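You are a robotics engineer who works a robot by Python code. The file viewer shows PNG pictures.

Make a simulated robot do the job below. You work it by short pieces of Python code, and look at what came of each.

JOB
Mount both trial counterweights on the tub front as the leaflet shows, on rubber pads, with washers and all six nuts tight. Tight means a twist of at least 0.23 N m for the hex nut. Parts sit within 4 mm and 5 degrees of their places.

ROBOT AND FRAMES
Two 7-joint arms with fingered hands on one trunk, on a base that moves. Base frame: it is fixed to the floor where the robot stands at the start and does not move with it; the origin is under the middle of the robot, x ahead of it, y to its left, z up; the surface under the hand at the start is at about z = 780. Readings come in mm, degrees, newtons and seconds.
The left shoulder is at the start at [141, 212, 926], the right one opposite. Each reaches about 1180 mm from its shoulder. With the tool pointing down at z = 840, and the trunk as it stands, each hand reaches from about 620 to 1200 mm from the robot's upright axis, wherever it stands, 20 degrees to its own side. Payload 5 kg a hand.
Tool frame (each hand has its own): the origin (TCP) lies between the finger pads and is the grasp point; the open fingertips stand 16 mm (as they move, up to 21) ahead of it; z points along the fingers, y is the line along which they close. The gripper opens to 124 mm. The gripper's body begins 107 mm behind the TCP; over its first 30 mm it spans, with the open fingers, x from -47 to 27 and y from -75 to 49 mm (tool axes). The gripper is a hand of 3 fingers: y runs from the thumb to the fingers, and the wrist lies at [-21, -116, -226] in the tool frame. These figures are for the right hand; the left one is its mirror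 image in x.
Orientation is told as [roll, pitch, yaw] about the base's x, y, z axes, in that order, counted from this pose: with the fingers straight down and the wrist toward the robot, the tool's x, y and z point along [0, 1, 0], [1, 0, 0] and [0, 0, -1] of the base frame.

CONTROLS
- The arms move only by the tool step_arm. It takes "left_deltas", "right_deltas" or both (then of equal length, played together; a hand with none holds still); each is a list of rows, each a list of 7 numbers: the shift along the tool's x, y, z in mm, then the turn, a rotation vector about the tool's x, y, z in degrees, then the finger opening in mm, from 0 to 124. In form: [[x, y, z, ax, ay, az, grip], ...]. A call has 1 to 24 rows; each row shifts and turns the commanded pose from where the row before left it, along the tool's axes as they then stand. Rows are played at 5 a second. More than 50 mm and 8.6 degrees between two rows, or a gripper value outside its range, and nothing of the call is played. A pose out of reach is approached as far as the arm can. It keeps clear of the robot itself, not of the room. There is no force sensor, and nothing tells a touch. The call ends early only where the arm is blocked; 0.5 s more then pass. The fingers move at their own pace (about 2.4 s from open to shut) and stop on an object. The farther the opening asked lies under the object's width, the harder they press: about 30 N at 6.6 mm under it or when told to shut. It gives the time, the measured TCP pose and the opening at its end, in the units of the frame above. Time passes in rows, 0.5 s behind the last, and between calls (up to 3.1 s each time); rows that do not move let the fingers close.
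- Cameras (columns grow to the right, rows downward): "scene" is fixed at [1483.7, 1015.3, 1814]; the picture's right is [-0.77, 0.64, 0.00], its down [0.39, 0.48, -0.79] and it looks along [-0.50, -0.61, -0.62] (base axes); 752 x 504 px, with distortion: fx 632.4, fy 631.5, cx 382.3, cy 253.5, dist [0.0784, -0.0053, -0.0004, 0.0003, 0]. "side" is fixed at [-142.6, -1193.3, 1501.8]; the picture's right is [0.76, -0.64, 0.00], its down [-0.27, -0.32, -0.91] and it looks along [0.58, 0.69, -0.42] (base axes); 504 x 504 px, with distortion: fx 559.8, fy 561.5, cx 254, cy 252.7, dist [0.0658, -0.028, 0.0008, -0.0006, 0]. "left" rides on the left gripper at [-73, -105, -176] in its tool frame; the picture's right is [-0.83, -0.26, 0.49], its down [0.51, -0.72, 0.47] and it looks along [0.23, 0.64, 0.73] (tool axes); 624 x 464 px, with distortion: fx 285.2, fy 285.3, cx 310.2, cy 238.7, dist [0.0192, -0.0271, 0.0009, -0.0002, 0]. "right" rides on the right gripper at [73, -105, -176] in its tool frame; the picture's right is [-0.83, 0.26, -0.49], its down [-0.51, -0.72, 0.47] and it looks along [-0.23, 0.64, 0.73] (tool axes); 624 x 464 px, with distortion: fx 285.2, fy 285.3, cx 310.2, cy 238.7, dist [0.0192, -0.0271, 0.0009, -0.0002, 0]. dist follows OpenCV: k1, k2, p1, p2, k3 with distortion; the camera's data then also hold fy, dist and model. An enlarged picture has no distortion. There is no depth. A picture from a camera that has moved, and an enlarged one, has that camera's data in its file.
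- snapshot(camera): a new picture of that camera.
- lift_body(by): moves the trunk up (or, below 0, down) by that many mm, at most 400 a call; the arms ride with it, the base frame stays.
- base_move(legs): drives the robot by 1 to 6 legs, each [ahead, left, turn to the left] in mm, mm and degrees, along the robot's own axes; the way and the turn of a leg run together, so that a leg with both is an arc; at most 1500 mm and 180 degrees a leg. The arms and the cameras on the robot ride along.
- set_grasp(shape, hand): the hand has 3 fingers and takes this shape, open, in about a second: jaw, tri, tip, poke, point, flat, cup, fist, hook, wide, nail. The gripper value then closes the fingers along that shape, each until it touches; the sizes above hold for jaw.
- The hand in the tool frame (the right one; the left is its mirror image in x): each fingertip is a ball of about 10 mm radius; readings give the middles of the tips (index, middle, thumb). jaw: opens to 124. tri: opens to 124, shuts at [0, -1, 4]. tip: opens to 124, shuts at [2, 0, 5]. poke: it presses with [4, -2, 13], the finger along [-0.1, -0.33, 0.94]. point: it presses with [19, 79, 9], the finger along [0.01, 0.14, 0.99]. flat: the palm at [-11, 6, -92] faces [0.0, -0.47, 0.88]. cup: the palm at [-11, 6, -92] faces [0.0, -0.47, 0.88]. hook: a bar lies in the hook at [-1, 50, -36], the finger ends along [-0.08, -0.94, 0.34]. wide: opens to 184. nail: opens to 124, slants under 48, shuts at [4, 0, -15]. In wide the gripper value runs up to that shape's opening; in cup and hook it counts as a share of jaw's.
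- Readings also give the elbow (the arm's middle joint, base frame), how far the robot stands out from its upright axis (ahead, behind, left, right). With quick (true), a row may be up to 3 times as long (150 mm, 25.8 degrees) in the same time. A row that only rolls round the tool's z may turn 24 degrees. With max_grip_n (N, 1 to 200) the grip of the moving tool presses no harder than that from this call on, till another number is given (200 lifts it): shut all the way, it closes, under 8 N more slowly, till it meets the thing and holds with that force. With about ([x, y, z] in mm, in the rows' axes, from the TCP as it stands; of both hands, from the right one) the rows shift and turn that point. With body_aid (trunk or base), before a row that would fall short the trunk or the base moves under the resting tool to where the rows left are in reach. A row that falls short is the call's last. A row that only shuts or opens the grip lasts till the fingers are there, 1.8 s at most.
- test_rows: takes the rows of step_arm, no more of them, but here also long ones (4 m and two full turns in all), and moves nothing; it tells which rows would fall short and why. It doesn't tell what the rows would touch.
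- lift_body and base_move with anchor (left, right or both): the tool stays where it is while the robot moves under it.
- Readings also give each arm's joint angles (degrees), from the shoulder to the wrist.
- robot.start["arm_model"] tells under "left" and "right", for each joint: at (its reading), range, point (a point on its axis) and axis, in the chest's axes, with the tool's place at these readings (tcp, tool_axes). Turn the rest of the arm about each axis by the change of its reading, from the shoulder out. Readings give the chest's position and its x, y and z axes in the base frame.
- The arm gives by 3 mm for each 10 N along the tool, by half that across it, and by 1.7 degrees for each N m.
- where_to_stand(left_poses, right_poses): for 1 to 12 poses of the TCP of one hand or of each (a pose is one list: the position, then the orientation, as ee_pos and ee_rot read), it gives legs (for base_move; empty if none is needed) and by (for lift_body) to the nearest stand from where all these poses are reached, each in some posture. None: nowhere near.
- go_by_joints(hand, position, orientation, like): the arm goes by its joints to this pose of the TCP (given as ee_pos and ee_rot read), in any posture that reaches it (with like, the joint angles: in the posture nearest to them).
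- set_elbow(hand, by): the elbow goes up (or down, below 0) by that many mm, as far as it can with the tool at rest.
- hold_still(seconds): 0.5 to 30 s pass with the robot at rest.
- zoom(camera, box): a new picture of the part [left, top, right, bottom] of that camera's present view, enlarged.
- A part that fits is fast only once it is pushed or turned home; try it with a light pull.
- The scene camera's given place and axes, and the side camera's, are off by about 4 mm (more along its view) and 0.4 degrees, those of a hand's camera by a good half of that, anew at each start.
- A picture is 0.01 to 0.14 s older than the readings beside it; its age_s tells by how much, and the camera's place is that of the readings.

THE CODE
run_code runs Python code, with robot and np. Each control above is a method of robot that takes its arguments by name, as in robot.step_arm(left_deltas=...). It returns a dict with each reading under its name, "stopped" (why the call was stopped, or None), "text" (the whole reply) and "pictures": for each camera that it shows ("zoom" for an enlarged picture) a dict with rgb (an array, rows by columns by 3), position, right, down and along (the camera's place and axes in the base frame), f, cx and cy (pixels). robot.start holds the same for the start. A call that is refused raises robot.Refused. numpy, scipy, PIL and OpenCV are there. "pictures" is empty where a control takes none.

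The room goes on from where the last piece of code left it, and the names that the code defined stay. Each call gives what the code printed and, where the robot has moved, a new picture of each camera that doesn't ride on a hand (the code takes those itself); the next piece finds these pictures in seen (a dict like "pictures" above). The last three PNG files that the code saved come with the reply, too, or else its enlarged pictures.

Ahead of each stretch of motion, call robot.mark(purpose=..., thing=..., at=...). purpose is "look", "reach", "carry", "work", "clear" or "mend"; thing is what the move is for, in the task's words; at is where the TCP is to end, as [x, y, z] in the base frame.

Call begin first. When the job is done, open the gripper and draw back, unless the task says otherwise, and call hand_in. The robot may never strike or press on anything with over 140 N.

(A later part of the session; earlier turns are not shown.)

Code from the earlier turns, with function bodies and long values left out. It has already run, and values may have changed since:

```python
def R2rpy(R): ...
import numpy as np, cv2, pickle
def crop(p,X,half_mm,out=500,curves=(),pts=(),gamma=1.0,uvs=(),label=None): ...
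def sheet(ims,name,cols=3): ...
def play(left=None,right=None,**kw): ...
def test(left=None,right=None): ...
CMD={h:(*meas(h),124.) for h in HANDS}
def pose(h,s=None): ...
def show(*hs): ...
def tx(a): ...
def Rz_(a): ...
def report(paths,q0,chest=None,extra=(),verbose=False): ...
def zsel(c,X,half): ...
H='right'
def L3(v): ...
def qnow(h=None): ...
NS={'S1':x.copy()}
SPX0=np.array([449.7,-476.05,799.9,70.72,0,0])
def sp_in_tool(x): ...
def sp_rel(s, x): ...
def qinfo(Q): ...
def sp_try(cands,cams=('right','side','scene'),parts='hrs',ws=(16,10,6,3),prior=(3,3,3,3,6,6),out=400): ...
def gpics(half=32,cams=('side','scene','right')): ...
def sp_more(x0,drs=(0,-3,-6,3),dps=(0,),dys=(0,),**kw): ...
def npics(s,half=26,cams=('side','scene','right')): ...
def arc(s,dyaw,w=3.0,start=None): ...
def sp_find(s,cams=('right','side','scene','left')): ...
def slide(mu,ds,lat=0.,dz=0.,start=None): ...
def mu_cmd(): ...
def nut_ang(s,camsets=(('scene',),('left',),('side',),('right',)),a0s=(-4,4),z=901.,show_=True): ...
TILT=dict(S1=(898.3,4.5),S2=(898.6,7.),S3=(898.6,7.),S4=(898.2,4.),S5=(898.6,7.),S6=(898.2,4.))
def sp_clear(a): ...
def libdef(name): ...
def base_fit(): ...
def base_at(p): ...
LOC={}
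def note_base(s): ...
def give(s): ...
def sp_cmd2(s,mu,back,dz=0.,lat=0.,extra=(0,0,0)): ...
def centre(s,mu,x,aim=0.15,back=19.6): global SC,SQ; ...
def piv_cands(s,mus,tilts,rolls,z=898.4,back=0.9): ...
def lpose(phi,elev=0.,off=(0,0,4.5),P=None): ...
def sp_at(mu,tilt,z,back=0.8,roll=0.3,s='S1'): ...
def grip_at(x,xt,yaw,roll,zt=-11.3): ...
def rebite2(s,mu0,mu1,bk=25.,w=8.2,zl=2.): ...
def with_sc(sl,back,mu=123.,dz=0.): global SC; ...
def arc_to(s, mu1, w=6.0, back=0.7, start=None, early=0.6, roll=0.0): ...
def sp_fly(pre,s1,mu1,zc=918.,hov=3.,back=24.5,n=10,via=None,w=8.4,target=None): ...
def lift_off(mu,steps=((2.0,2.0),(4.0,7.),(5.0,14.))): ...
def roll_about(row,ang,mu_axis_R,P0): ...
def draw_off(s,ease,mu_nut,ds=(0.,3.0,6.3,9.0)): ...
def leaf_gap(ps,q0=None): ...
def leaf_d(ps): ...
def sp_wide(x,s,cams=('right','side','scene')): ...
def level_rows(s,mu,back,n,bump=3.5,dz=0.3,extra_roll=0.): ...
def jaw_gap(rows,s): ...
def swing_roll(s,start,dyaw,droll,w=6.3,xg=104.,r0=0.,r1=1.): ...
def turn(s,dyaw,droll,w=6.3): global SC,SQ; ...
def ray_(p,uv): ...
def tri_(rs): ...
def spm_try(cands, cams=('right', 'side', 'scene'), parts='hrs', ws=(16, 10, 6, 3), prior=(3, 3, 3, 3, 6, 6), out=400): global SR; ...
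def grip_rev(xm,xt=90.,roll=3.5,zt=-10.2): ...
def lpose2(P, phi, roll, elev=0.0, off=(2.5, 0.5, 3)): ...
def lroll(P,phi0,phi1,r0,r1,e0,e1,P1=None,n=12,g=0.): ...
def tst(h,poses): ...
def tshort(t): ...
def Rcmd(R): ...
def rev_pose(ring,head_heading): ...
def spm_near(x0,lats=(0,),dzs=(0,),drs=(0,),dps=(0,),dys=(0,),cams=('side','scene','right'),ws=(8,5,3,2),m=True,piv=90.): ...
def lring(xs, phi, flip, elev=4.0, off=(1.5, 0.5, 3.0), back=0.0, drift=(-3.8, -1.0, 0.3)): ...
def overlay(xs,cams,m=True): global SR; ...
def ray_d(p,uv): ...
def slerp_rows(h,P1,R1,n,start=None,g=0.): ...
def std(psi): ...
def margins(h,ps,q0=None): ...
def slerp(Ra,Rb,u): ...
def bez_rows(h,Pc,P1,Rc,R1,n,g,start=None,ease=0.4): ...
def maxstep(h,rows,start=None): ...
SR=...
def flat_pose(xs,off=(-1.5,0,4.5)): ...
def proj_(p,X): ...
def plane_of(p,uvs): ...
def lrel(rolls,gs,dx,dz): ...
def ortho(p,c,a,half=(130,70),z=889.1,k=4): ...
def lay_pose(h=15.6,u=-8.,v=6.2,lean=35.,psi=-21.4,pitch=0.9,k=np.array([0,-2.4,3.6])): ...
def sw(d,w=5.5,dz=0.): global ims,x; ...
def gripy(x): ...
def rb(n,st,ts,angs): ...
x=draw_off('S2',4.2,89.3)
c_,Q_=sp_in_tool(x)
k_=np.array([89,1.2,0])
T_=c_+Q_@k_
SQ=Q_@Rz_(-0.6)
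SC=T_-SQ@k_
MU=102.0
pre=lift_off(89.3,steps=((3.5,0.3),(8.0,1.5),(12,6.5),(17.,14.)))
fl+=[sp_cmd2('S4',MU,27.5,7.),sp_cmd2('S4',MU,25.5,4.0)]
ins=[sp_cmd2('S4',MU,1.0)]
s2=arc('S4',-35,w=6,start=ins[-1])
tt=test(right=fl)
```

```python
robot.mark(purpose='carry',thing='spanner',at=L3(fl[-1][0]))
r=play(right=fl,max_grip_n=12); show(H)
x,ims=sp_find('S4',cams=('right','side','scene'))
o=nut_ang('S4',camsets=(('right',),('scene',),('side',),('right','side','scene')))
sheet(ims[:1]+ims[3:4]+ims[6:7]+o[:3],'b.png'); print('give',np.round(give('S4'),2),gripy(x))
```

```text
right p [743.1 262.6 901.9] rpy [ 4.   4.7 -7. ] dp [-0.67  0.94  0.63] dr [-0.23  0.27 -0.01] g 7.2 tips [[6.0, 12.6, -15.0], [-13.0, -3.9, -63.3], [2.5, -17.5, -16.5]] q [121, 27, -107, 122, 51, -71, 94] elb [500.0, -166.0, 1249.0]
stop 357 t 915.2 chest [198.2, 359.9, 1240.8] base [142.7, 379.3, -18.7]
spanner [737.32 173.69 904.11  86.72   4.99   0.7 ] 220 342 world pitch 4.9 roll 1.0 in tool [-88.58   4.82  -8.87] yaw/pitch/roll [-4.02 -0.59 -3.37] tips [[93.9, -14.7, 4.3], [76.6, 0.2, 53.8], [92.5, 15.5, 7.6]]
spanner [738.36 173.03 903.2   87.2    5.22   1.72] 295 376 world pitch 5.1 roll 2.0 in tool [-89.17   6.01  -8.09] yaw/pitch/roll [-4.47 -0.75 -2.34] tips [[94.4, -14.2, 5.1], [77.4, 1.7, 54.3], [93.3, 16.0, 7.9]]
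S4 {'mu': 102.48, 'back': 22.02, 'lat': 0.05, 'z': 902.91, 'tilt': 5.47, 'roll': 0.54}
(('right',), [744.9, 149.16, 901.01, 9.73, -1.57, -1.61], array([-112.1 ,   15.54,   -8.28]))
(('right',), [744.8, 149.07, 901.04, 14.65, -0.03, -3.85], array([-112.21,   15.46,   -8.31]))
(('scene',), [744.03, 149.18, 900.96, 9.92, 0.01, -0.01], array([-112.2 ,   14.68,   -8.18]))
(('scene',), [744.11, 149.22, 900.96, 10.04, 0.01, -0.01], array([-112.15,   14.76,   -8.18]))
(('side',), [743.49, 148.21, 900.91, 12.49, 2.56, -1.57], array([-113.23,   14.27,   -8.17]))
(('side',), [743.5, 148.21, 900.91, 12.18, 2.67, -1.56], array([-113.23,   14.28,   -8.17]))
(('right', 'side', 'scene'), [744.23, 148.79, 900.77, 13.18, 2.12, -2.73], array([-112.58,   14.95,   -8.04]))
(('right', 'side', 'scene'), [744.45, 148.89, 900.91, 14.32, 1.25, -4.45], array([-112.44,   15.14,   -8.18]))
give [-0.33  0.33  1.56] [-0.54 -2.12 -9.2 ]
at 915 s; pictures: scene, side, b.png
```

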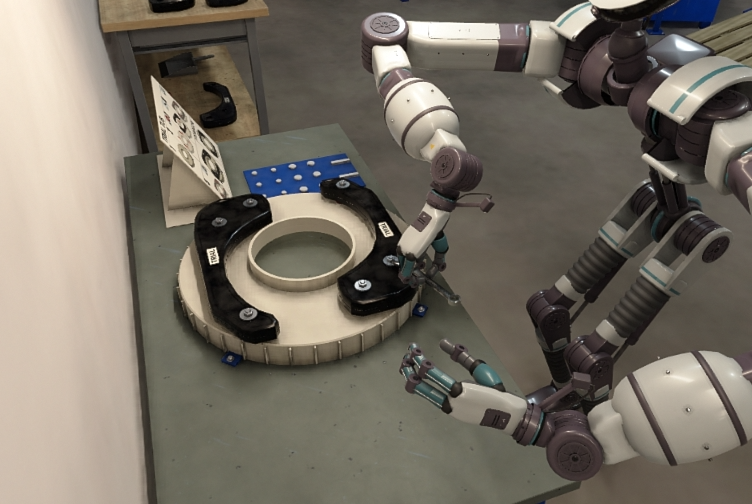

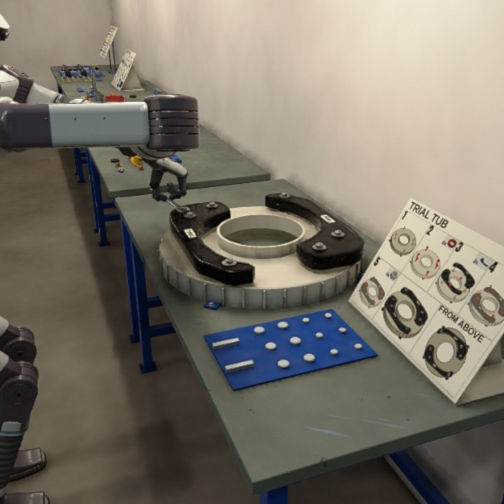

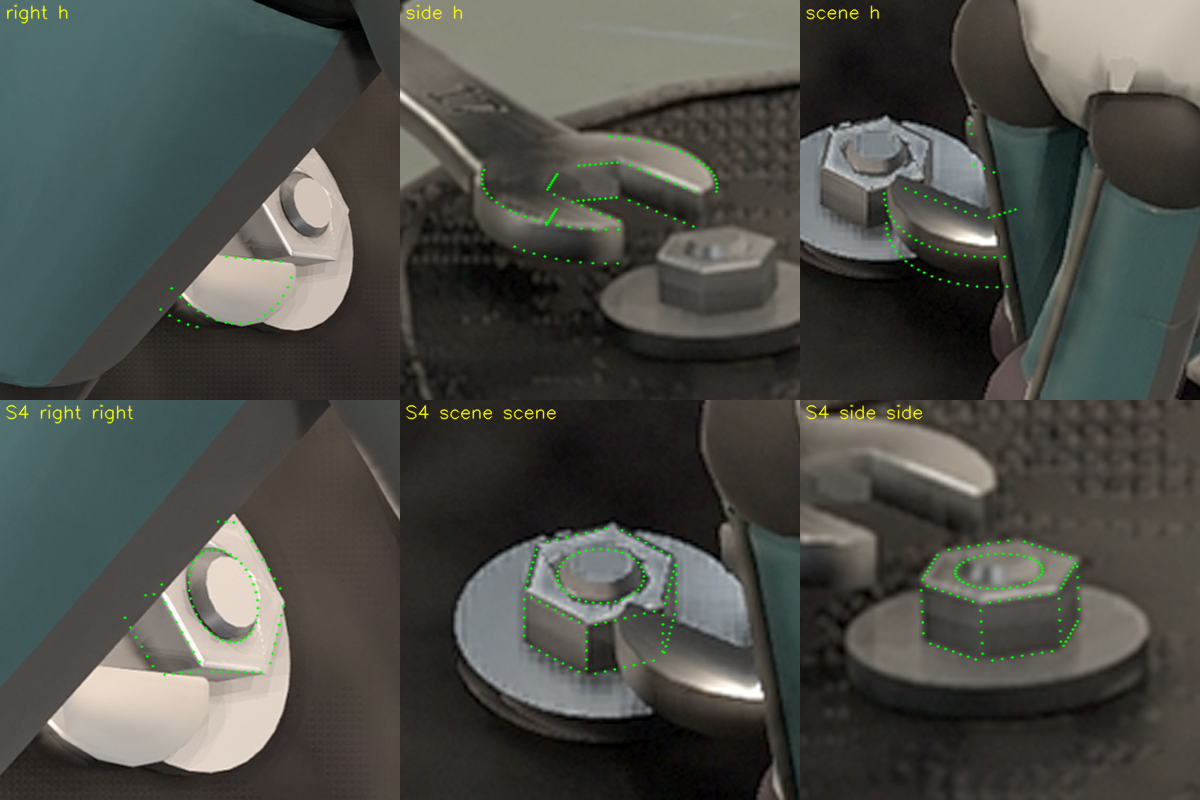

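```python
x,ims=sp_more(x,drs=(0,-3,3),dps=(0,1,-1),dys=(0,1,-1),ws=(6,4,2.5),cams=('right','side','scene'))
print(sp_rel('S4',x))
NS['S2'][3]=59.5; NS['S3'][3]=17.3
for s in ('S2','S3'): print(s); nut_ang(s,camsets=(('scene',),('side',)),a0s=(-5,5))
SC,SQ=sp_in_tool(x); P,R=pose(H); LOC['S4']=[(P-CMD[H][0]-base_at(P))*np.array([1,1,0.7])]*3
b=level_rows('S4',MU,20.6,3,bump=0.,dz=0.2)
print(jaw_gap(b,'S4'))
robot.mark(purpose='reach',thing='hex nut',at=L3(b[-1][0]))
r=play(right=b); show(H)
x,ims=sp_find('S4',cams=('right','side','scene'))
o=nut_ang('S4',camsets=(('right',),('side',)))
sheet(ims[:1]+ims[3:4]+ims[6:7]+npics('S4',half=22,cams=('side','scene','right')),'b.png'); print('give',np.round(give('S4'),2),gripy(x))
```

```text
spanner [737.3  172.93 903.87  86.71   4.89  -0.34] 295 372 world pitch 4.9 roll -0.1 in tool [-89.35   4.92  -8.68] yaw/pitch/roll [-4.06 -0.54 -4.42] tips [[94.6, -14.8, 4.3], [77.3, -0.8, 54.0], [93.3, 15.3, 8.1]]
{'mu': np.float64(102.07), 'back': np.float64(22.14), 'lat': np.float64(1.29), 'z': np.float64(903.62), 'tilt': np.float64(4.71), 'roll': np.float64(-1.35)}
S2
(('scene',), [975.93, -240.0, 900.97, 59.18, -2.87, -0.02], array([-467.88,  291.14,  -56.08]))
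(('scene',), [975.94, -240.01, 900.97, 59.36, -2.85, -0.01], array([-467.89,  291.16,  -56.09]))
(('side',), [975.76, -240.41, 901.0, 62.63, 1.61, -2.5], array([-468.31,  291.03,  -56.14]))
(('side',), [975.72, -240.39, 901.0, 62.24, 0.08, -2.71], array([-468.29,  290.99,  -56.13]))
S3
(('scene',), [872.21, -266.85, 900.97, 20.19, -2.78, -0.03], array([-507.59,  191.78,  -50.72]))
(('scene',), [872.22, -266.84, 900.97, 20.49, -2.63, -0.02], array([-507.58,  191.8 ,  -50.72]))
(('side',), [871.87, -267.67, 900.93, 15.74, 0.04, -2.96], array([-508.45,  191.55,  -50.72]))
(('side',), [871.89, -267.66, 900.93, 17.29, 0.05, -2.92], array([-508.44,  191.56,  -50.73]))
[[3.2, 4.6, 897.8], [2.9, 3.0, 896.2], [2.8, 1.4, 894.6]]
right p [745.2 261.9 897.1] rpy [ 3.8  6.1 -7.1] dp [-0.09  1.33  0.4 ] dr [0.06 0.24 0.06] g 7.2 tips [[6.0, 12.6, -15.0], [-13.0, -3.9, -63.3], [2.5, -17.5, -16.5]] q [121, 27, -107, 120, 53, -70, 93] elb [502.0, -166.0, 1247.0]
stop 358 t 916.2 chest [198.1, 360.1, 1240.8] base [142.7, 379.4, -18.7]
spanner [739.98 172.16 899.37  86.91   4.87   3.29] 269 380 world pitch 4.7 roll 3.5 in tool [-89.28   5.54  -8.76] yaw/pitch/roll [-4.29 -0.47 -2.25] tips [[94.5, -14.4, 4.9], [77.2, 1.5, 54.0], [93.3, 15.8, 7.6]]
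spanner [739.37 172.22 899.31  86.61   4.79   1.44] 282 379 world pitch 4.7 roll 1.7 in tool [-89.31   4.94  -8.63] yaw/pitch/roll [-4.08 -0.5  -4.1 ] tips [[94.6, -14.8, 4.5], [77.2, -0.5, 54.1], [93.2, 15.3, 8.2]]
S4 {'mu': 101.9, 'back': 21.02, 'lat': -0.51, 'z': 899.05, 'tilt': 4.98, 'roll': 0.42}
(('right',), [744.89, 149.06, 901.05, 9.27, -2.42, -0.07], array([-111.38,   13.04,  -12.72]))
(('right',), [743.93, 151.45, 903.43, 12.65, -1.56, -0.02], array([-108.99,   11.54,  -14.8 ]))
(('side',), [743.51, 148.24, 900.92, 11.31, 2.53, -1.56], array([-112.39,   11.79,  -12.52]))
(('side',), [743.5, 148.14, 900.91, 13.8, 3.08, -0.09], array([-112.49,   11.79,  -12.52]))
give [-0.61  0.47  0.57] [-0.62 -2.58 -9.32]
at 916 s; pictures: scene, side, b.png
```

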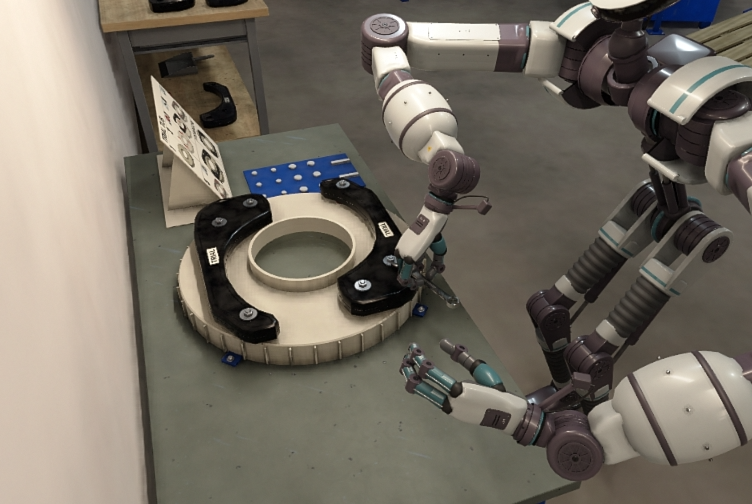

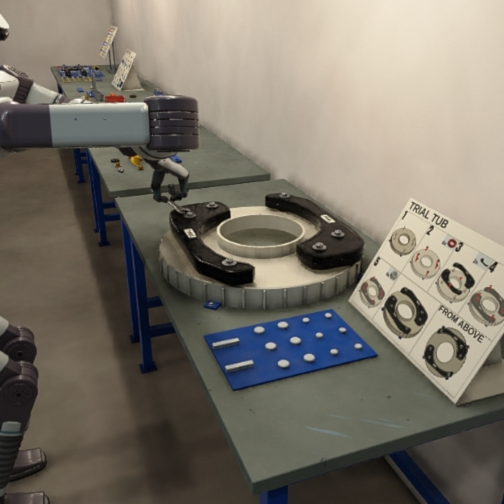

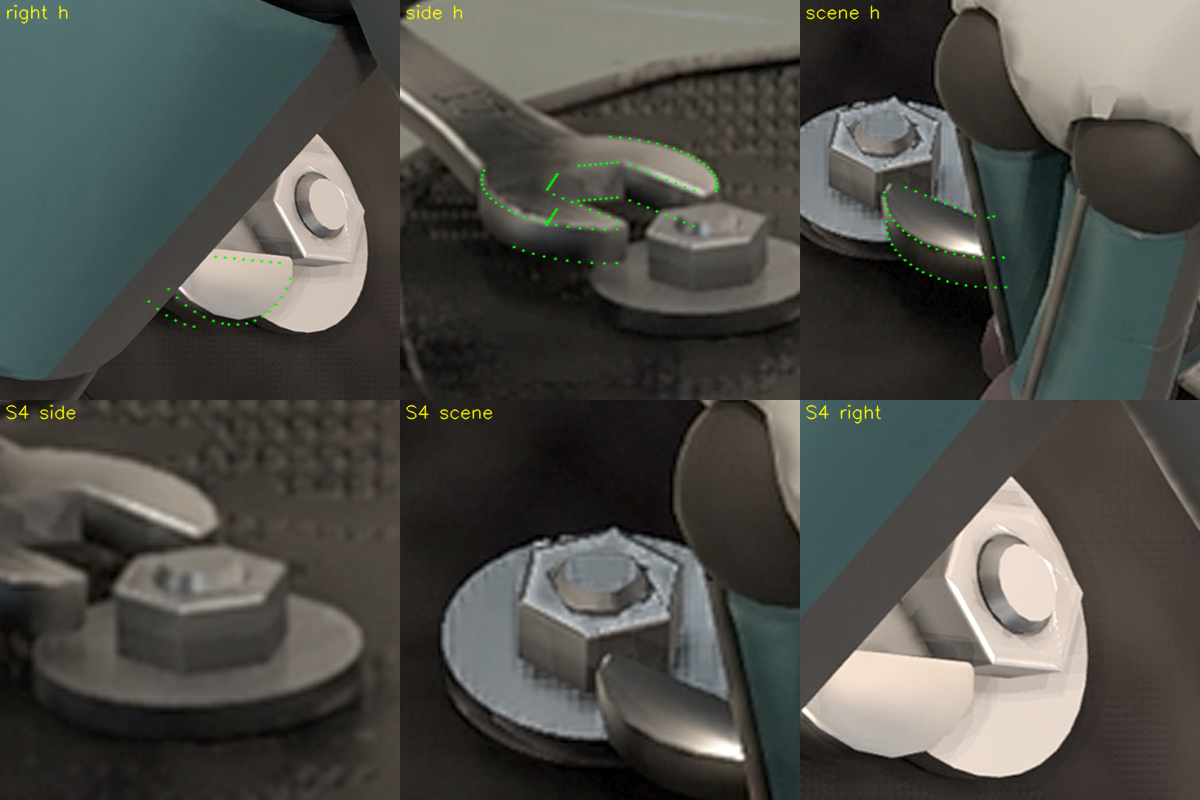

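```python
SC,SQ=sp_in_tool(x); note_base('S4')
b=slide(102.0,(0.5,2.2,4.6,6.8,8.3),lat=0.75,dz=-0.3)
robot.mark(purpose='reach',thing='hex nut',at=L3(b[-1][0]))
r=play(right=b); show(H)
x,ims=sp_find('S4',cams=('right','side','scene'))
sheet(ims[:1]+ims[3:4]+ims[6:7]+npics('S4',half=22,cams=('side','scene','right')),'b.png'); print('give',np.round(give('S4'),2),gripy(x),mu_cmd())
```

```text
right p [746.3 253.8 896.2] rpy [ 3.8  6.1 -7.1] dp [-0.02  1.56 -0.21] dr [0.06 0.21 0.05] g 7.2 tips [[6.0, 12.6, -15.0], [-13.0, -3.9, -63.3], [1.9, -17.1, -16.4]] q [121, 28, -107, 120, 52, -70, 92] elb [500.0, -169.0, 1242.0]
stop 359 t 917.7 chest [198.2, 360.1, 1240.8] base [142.7, 379.4, -18.7]
spanner [741.35 164.01 898.47  87.05   4.88   2.98] 261 382 world pitch 4.7 roll 3.2 in tool [-89.35   5.88  -8.81] yaw/pitch/roll [-4.46 -0.49 -2.53] tips [[94.6, -14.3, 4.7], [77.3, 1.4, 54.0], [92.8, 15.5, 7.5]]
spanner [741.69 164.1  897.88  87.18   5.1    3.24] 274 380 world pitch 4.9 roll 3.5 in tool [-89.26   6.27  -8.25] yaw/pitch/roll [-4.59 -0.69 -2.25] tips [[94.5, -14.1, 5.1], [77.5, 1.9, 54.2], [92.8, 15.7, 7.7]]
S4 {'mu': 102.38, 'back': 12.58, 'lat': -1.24, 'z': 897.59, 'tilt': 5.68, 'roll': 2.06}
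give [-0.52  0.62 -0.16] [-0.64 -2.05 -9.27] 101.85889098996574
at 918 s; pictures: scene, side, b.png
```

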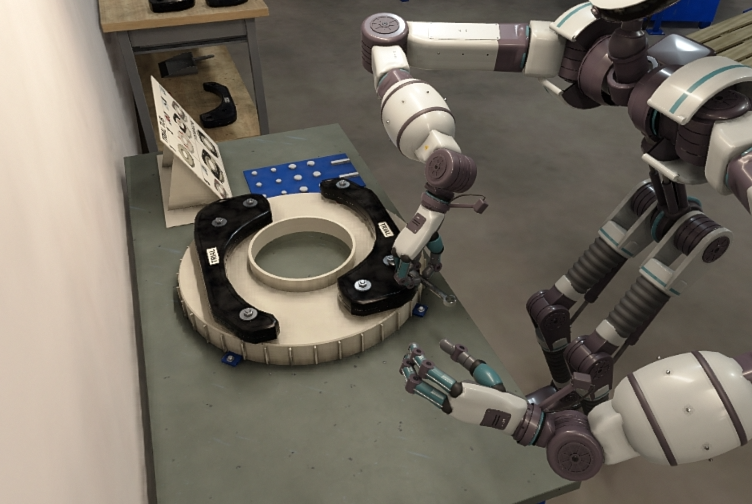

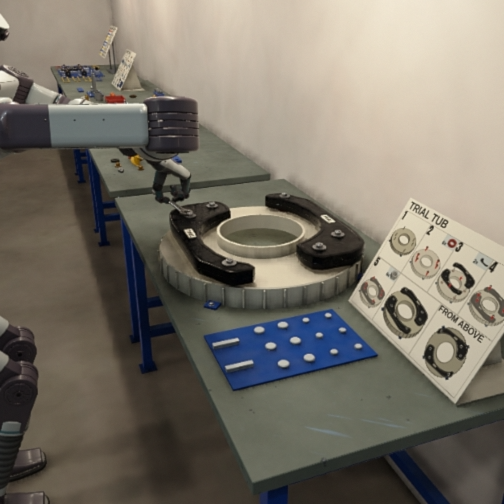

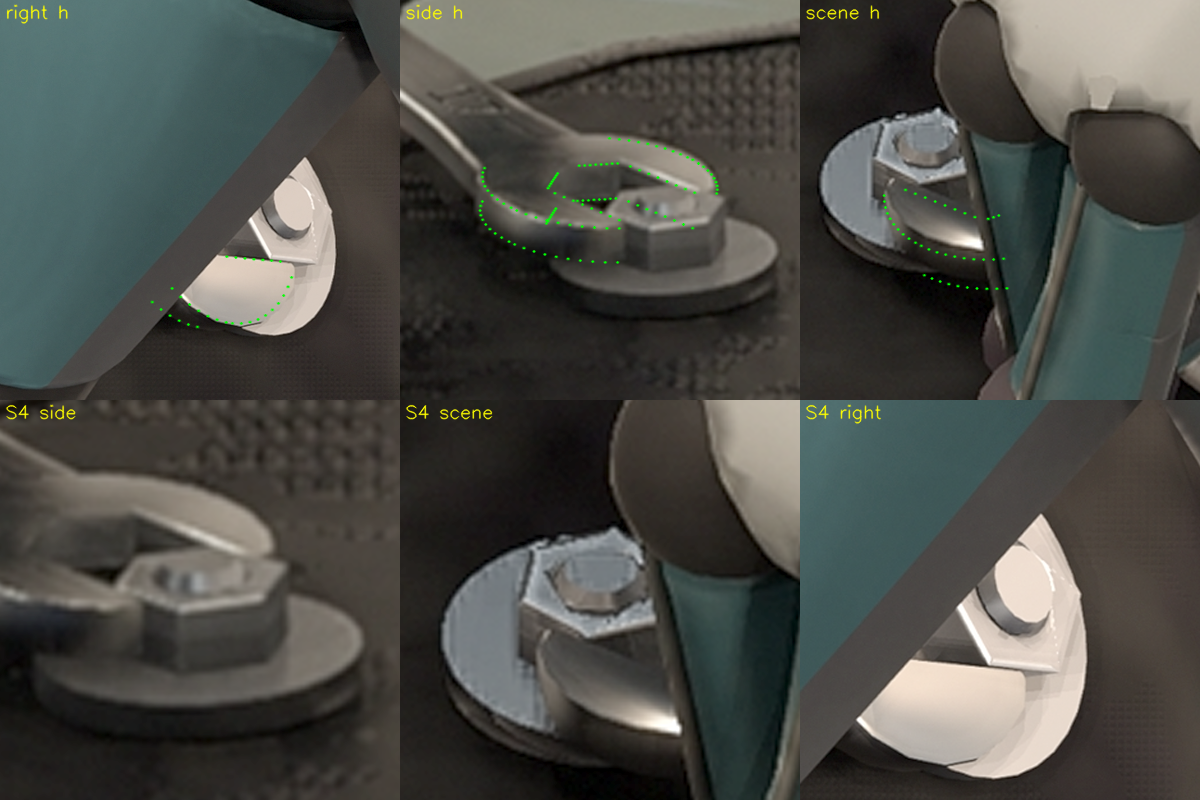

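```python
note_base('S4')
b=slide(102.0,(2.5,6.0,9.3,11.3),lat=0.,dz=0.2)
b+=arc('S4',-18,w=5.0,start=b[-1])
print(tshort(test(right=b)))
robot.mark(purpose='work',thing='hex nut',at=L3(b[-1][0]))
r=play(right=b,max_grip_n=15); show(H)
c=[sp_at(m_,5.0,898.3,back=b_,roll=r_,s='S4') for m_ in (84.5,86,87.5) for b_ in (1.,2.5) for r_ in (-1.5,1.5)]
x,ims=sp_try(c,cams=('right','side','scene'),ws=(7,5,3,2),prior=(2,2,1,2,2,2)); rl=sp_rel('S4',x); print(rl)
print('give',np.round(give('S4'),2),'mu cmd %.2f lag %.2f'%(mu_cmd(),(rl['mu']-mu_cmd()+180)%360-180),gripy(x))
sheet(ims,'b.png')
```

```text
OK
right p [774.1 236.9 895.9] rpy [  3.7   6.4 -24.7] dp [-2.91  1.77 -0.71] dr [0.17 0.53 0.39] g 5.4 tips [[6.1, 11.9, -14.5], [-12.3, -2.7, -70.2], [2.8, -17.3, -15.5]] q [120, 25, -105, 116, 54, -79, 105] elb [514.0, -154.0, 1237.0]
stop 360 t 919.8 chest [197.7, 359.5, 1237.1] base [142.7, 379.4, -18.7]
spanner [744.23 153.19 898.7   70.45   4.19  -0.71] 292 350 world pitch 4.2 roll 0.7 in tool [-88.13   7.53  -9.34] yaw/pitch/roll [-5.59  0.1  -5.32] tips [[93.3, -14.0, 4.0], [76.4, -2.9, 61.0], [92.9, 15.2, 7.8]]
{'mu': np.float64(85.76), 'back': np.float64(1.63), 'lat': np.float64(-0.07), 'z': np.float64(898.47), 'tilt': np.float64(4.23), 'roll': np.float64(-0.4)}
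give [ 2.56 -0.21 -0.6 ] mu cmd 83.86 lag 1.90 [ 0.33 -2.33 -9.07]
at 920 s; pictures: scene, side, b.png
```

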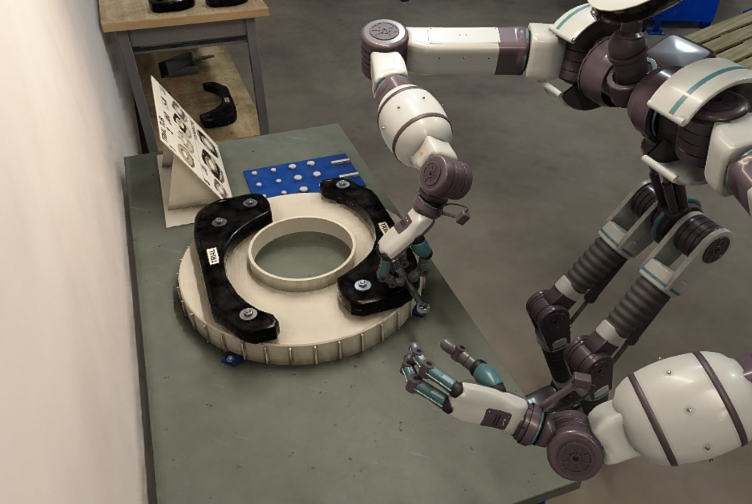

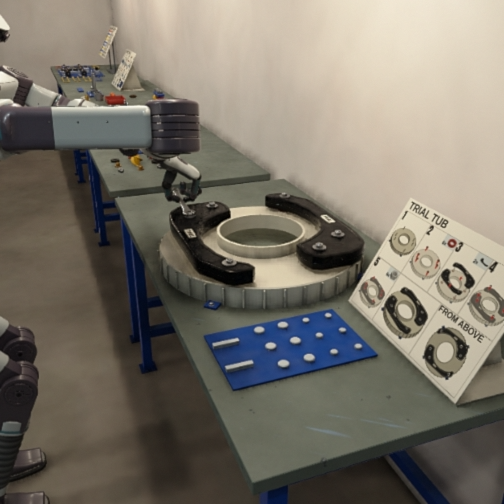

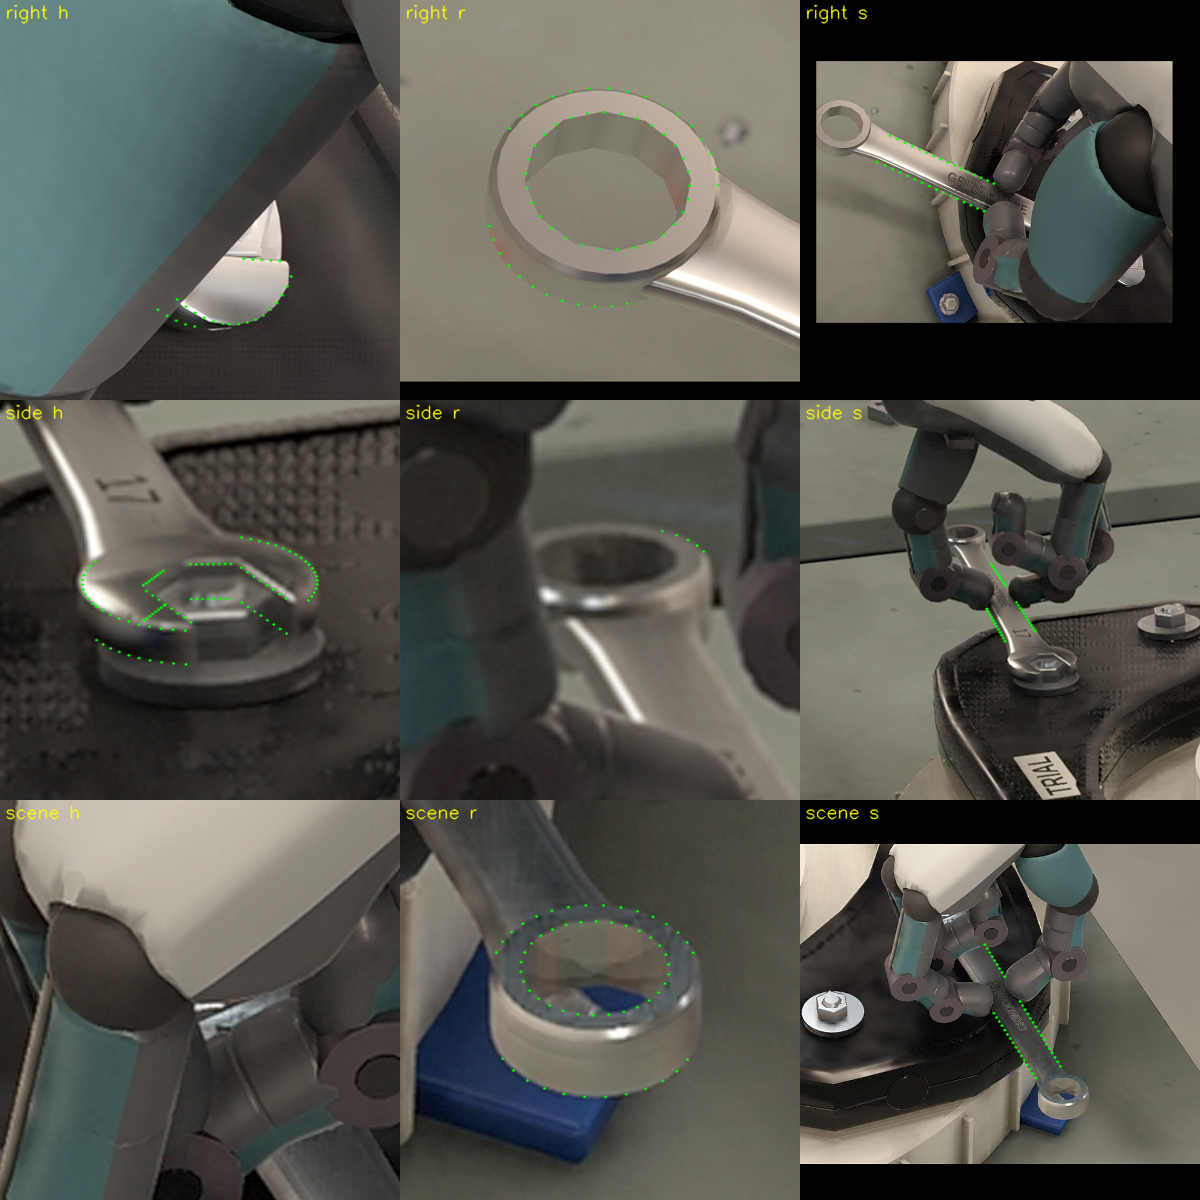

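```python
c_,Q_=sp_in_tool(x); T_=c_+Q_@np.array([93,1.2,0]); SQ=Q_@Rz_(-1.2); SC=T_-SQ@np.array([93,1.2,0])
a=arc('S4',2.8,w=3.0)[-1:]
b=arc('S4',1.7,w=3.0)[-1:]+slide(87.4,(-0.6,-3.5,-7.5,-11.5,-14.5),start=a[-1])
print(tshort(test(right=b)))
robot.mark(purpose='clear',thing='hex nut',at=L3(b[-1][0])); play(right=b,max_grip_n=13); show(H)
x,ims=sp_find('S4',cams=('right','side','scene')); print('give',np.round(give('S4'),2),'mu cmd',round(mu_cmd(),2),gripy(x))
sheet(ims[:1]+ims[3:4]+ims[6:7]+npics('S4',half=20,cams=('side',))+gpics(cams=('scene','right')),'b.png')
```

```text
OK
right p [772.1 251.1 895.8] rpy [  3.8   6.  -22.2] dp [-1.31 -0.08 -0.85] dr [0.06 0.13 0.11] g 5.9 tips [[7.3, 13.4, -13.8], [-13.1, -2.4, -71.3], [3.1, -16.3, -15.5]] q [121, 24, -105, 117, 54, -78, 105] elb [519.0, -147.0, 1239.0]
stop 361 t 921.5 chest [198.1, 359.2, 1237.0] base [142.8, 379.4, -18.7]
spanner [744.49 165.5  900.12  71.94   2.83  -2.21] 286 346 world pitch 3.4 roll -1.2 in tool [-89.14   6.27 -10.91] yaw/pitch/roll [-4.51  0.84 -6.99] tips [[95.5, -15.1, 2.5], [75.6, -4.8, 61.4], [93.7, 14.4, 7.8]]
spanner [744.57 165.44 899.96  71.95   2.83  -2.37] 295 344 world pitch 3.4 roll -1.4 in tool [-89.17   6.39 -10.77] yaw/pitch/roll [-4.53  0.79 -7.14] tips [[95.6, -15.0, 2.5], [75.7, -4.9, 61.5], [93.7, 14.5, 7.9]]
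S4 {'mu': 87.31, 'back': 13.87, 'lat': 0.04, 'z': 899.81, 'tilt': 2.94, 'roll': -2.23}
give [ 0.5  -1.4  -0.73] mu cmd 87.01 [-0.56 -1.83 -9.39]
at 921 s; pictures: scene, side, b.png
```

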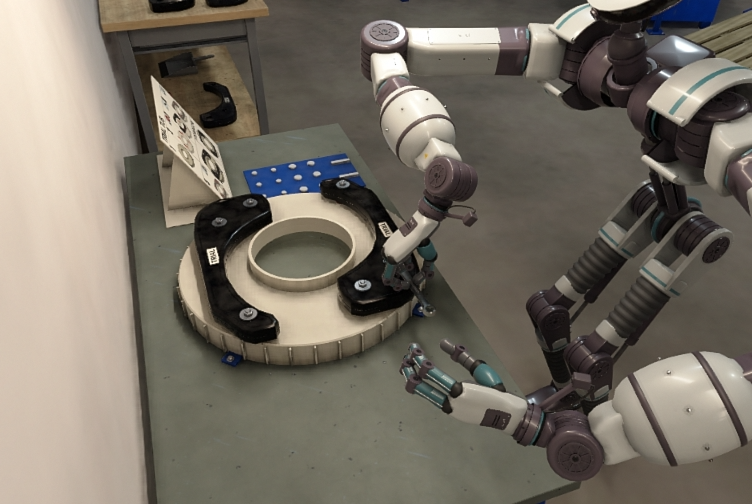

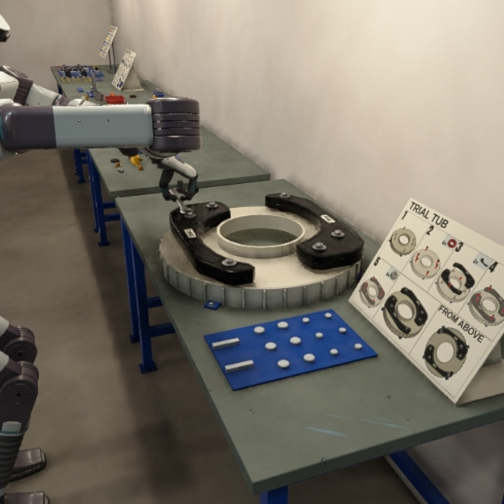

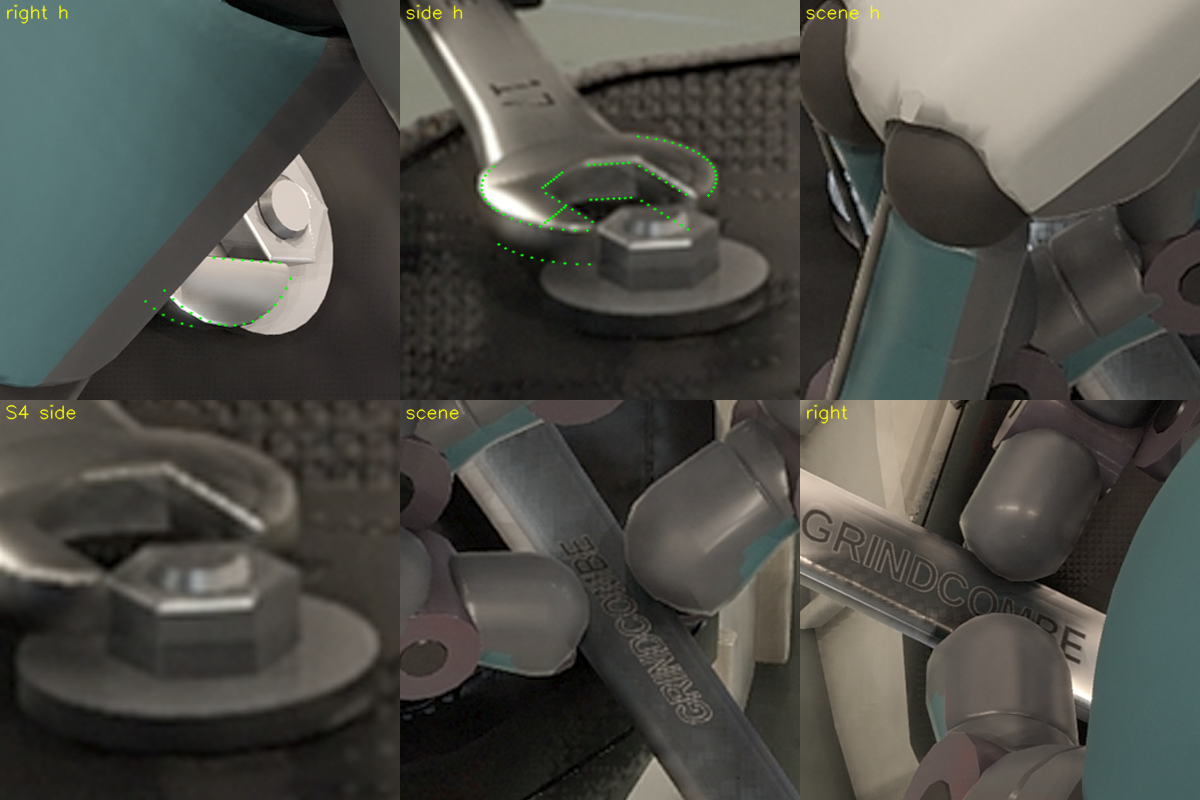

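```python
SC,SQ=sp_in_tool(x)
b=lift_off(87.4,steps=((3.5,0.3),(7.5,1.2),(11,5.),(13.,12.)))
robot.mark(purpose='clear',thing='hex nut',at=L3(b[-1][0])); play(right=b,max_grip_n=12); show(H)
x,ims=sp_find('S4',cams=('right','side','scene')); print(gripy(x))
sheet(ims,'b.png')
NS['S4'][3]=57.5; o=nut_ang('S4',camsets=(('side',),('right',)),a0s=(-5,5))
```

```text
right p [774.2 263.5 907.9] rpy [  3.8   5.9 -22.2] dp [ 0.22 -0.64 -0.7 ] dr [0.01 0.04 0.11] g 6.0 tips [[5.6, 12.4, -13.8], [-12.5, -4.6, -65.6], [0.3, -16.5, -15.2]] q [121, 23, -104, 116, 55, -80, 105] elb [526.0, -140.0, 1243.0]
stop 362 t 922.5 chest [197.9, 359.2, 1237.1] base [142.7, 379.4, -18.7]
spanner [751.17 176.67 910.6   75.12   3.71  -3.21] 251 337 world pitch 4.4 roll -2.1 in tool [-88.66  11.14  -9.66] yaw/pitch/roll [-7.81  0.1  -7.48] tips [[93.2, -14.5, 2.4], [77.5, -2.2, 56.3], [91.9, 14.4, 7.7]]
spanner [751.11 176.72 910.68  75.09   3.66  -3.43] 264 335 world pitch 4.4 roll -2.4 in tool [-88.63  11.05  -9.74] yaw/pitch/roll [-7.79  0.09 -7.7 ] tips [[93.2, -14.6, 2.3], [77.5, -2.4, 56.2], [91.8, 14.3, 7.6]]
S4 {'mu': 90.5, 'back': 25.06, 'lat': -7.53, 'z': 910.48, 'tilt': 3.64, 'roll': -3.45}
[-0.62 -2.2  -9.43]
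(('side',), [743.44, 148.25, 900.89, 58.6, 2.07, -2.25], array([-118.44,   15.71,   -2.32]))
(('side',), [743.39, 148.17, 900.88, 60.11, 2.46, -0.1], array([-118.53,   15.7 ,   -2.31]))
(('right',), [744.33, 148.74, 901.13, 61.19, -0.06, 0.01], array([-117.64,   16.32,   -2.57]))
(('right',), [744.6, 148.58, 901.02, 62.57, -0.04, 0.02], array([-117.68,   16.64,   -2.5 ]))
at 923 s; pictures: scene, side, b.png
```

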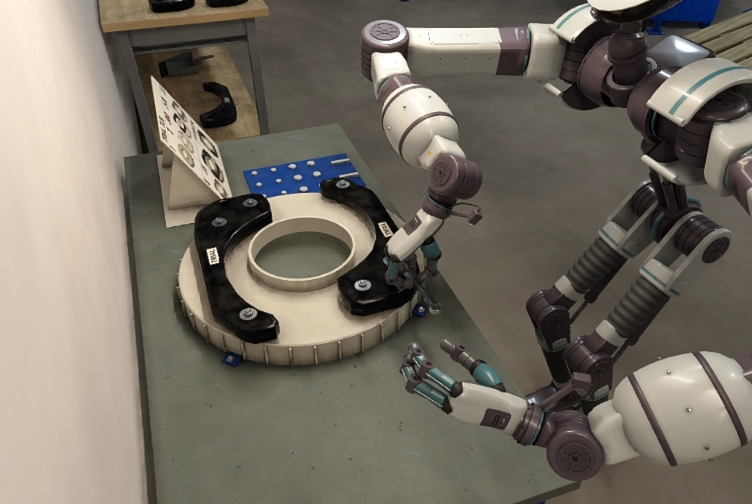

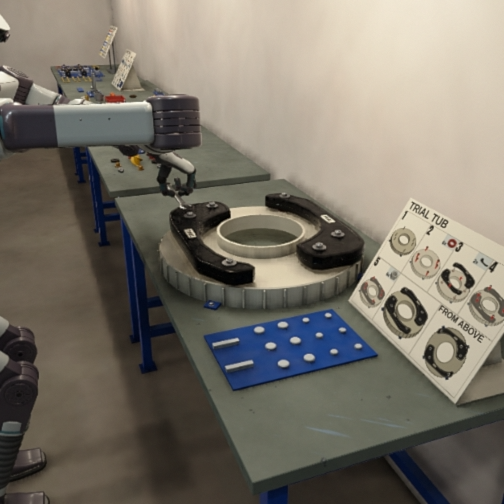

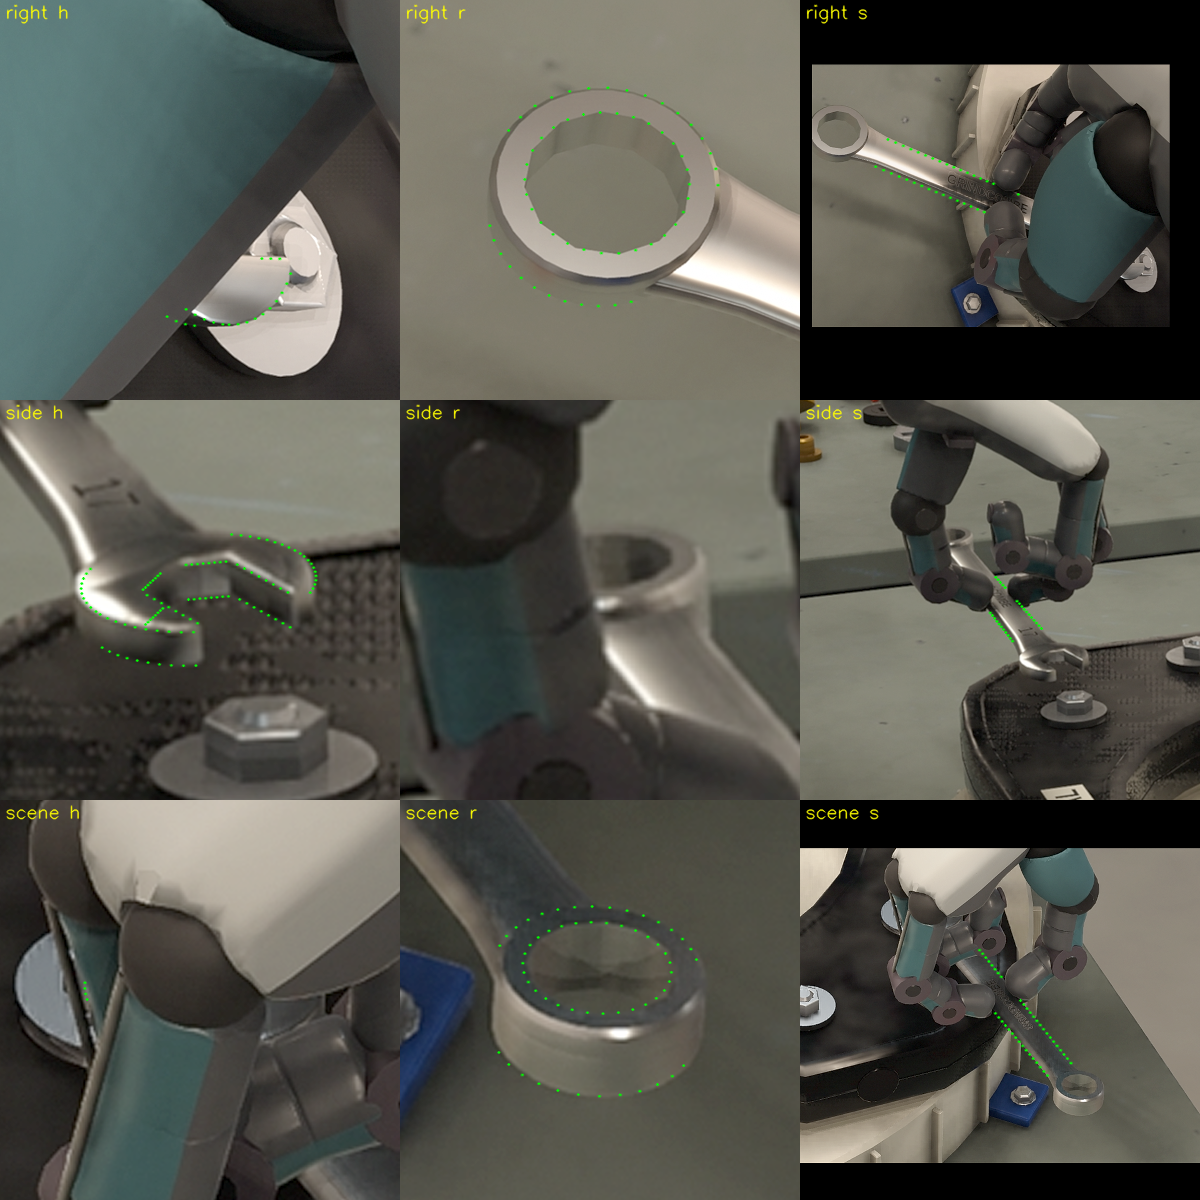

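```python
SC,SQ=sp_in_tool(x)
X0=np.array(SPX0,float); R00=SR(X0)
G0=X0[:3]+R00@np.array([93,0,0])
pts=[X0[:3]+R00@np.array([sx,sy,-2.9]) for sx in (49,139) for sy in (-15,0,15)]
o=[]
for c in ('side','scene'):
    p=zsel(c,G0,130); o.append(crop(p,G0,120,out=600,gamma=0.8,pts=pts,label=c))
sheet(o,'a.png',cols=2)
def rest_cmd(h,roll=-2.,dl=0.,dx=0.,extra=np.zeros(3)):
    Rq=R00@tx(roll); Rh=Rq@SQ.T; Gq=X0[:3]+R00@np.array([93+dx,dl,h]); P1=Gq-Rh@(SC+SQ@np.array([93,0,0])); return (P1-base_at(P1)-extra,Rcmd(Rh),0.)
t=rest_cmd(16.); print(t[0],R2rpy(t[1]),base_at(t[0]))
p,Rc,_=CMD[H]; n=22
kv=np.sin(np.pi*(np.arange(n)+1.0)/(n+0.9))**0.6; up=np.cumsum(kv)/kv.sum()
fl=[]
for i,u in enumerate(up):
    q=p+(t[0]-p)*u
    zc=925.; z=p[2]+(zc-p[2])*np.sin(min(1,(i+1)/3)*np.pi/2)
    w=np.clip((u-0.80)/0.2,0,1); z=z+(t[0][2]+22-zc)*(0.5-0.5*np.cos(np.pi*w**1.0))
    fl.append((np.r_[q[:2],z],slerp(Rc,t[1],u),0.))
fl+=[(t[0]+np.array([0,0,9.]),t[1],0.),t]
for q in fl:
    h_=q[0]+q[1]@SC; g_=q[0]+q[1]@(SC+SQ@np.array([188,0,0])); print(q[0].round(),'ring',g_.round(),int(np.hypot(*(g_[:2]-[860.5,-46]))),'head',h_.round())
print(maxstep(H,fl),sp_clear(fl),tshort(test(right=fl)))
print(report({'left':[CMD['left']]*len(fl),'right':fl},{'left':qnow('left'),'right':qnow('right')}))
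```

```text
[ 478.26 -391.49  806.12] [ -0.59   5.64 -27.28] [ 1.03 -0.28  0.12]
[769. 252. 917.] ring [794. 347. 934.] 398 head [745. 166. 920.]
[761. 234. 923.] ring [786. 329. 940.] 381 head [737. 148. 926.]
[750. 212. 925.] ring [776. 306. 942.] 361 head [726. 125. 928.]
[738. 185. 925.] ring [764. 279. 941.] 339 head [714.  98. 929.]
[725. 155. 925.] ring [751. 249. 941.] 314 head [700.  69. 929.]
[710. 122. 925.] ring [737. 217. 941.] 290 head [685.  36. 929.]
[694.  88. 925.] ring [721. 182. 940.] 266 head [669.   1. 930.]
[678.  51. 925.] ring [705. 145. 940.] 246 head [652. -35. 930.]
[661.  13. 925.] ring [689. 107. 939.] 230 head [635. -73. 930.]
[643. -26. 925.] ring [672.  68. 939.] 220 head [ 617. -112.  931.]
[625. -65. 925.] ring [654.  29. 939.] 219 head [ 599. -151.  931.]
[ 608. -105.  925.] ring [637. -11. 938.] 226 head [ 581. -190.  932.]
[ 590. -143.  925.] ring [620. -50. 938.] 240 head [ 563. -229.  932.]
[ 573. -181.  925.] ring [603. -88. 937.] 260 head [ 545. -266.  932.]
[ 557. -218.  925.] ring [ 587. -124.  937.] 284 head [ 529. -303.  933.]
[ 541. -252.  925.] ring [ 572. -159.  936.] 309 head [ 513. -337.  933.]
[ 526. -285.  917.] ring [ 558. -191.  928.] 335 head [ 498. -369.  925.]
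[ 513. -314.  890.] ring [ 545. -221.  901.] 360 head [ 484. -399.  899.]
[ 501. -341.  860.] ring [ 533. -247.  870.] 384 head [ 472. -425.  869.]
[ 491. -363.  839.] ring [ 524. -270.  849.] 404 head [ 462. -447.  848.]
[ 483. -380.  830.] ring [ 516. -287.  840.] 420 head [ 454. -465.  839.]
[ 478. -391.  828.] ring [ 511. -298.  838.] 431 head [ 448. -476.  838.]
[ 478. -391.  815.] ring [ 511. -298.  825.] 431 head [ 448. -476.  825.]
[ 478. -391.  806.] ring [ 511. -298.  816.] 431 head [ 448. -476.  816.]
(np.float64(0.4), np.float64(43.1)) [] OK
 | left margin 38 (j5) room 139 dq 0.6 err 0.0 end [106, 78, -107, 93, -126, -48, -74] | right margin 11 (j4) room 195 dq 6.0 err 0.0 end [125, 95, -119, 108, 64, -41, 34] | gap 326
at 923 s; pictures: scene, side, a.png
```

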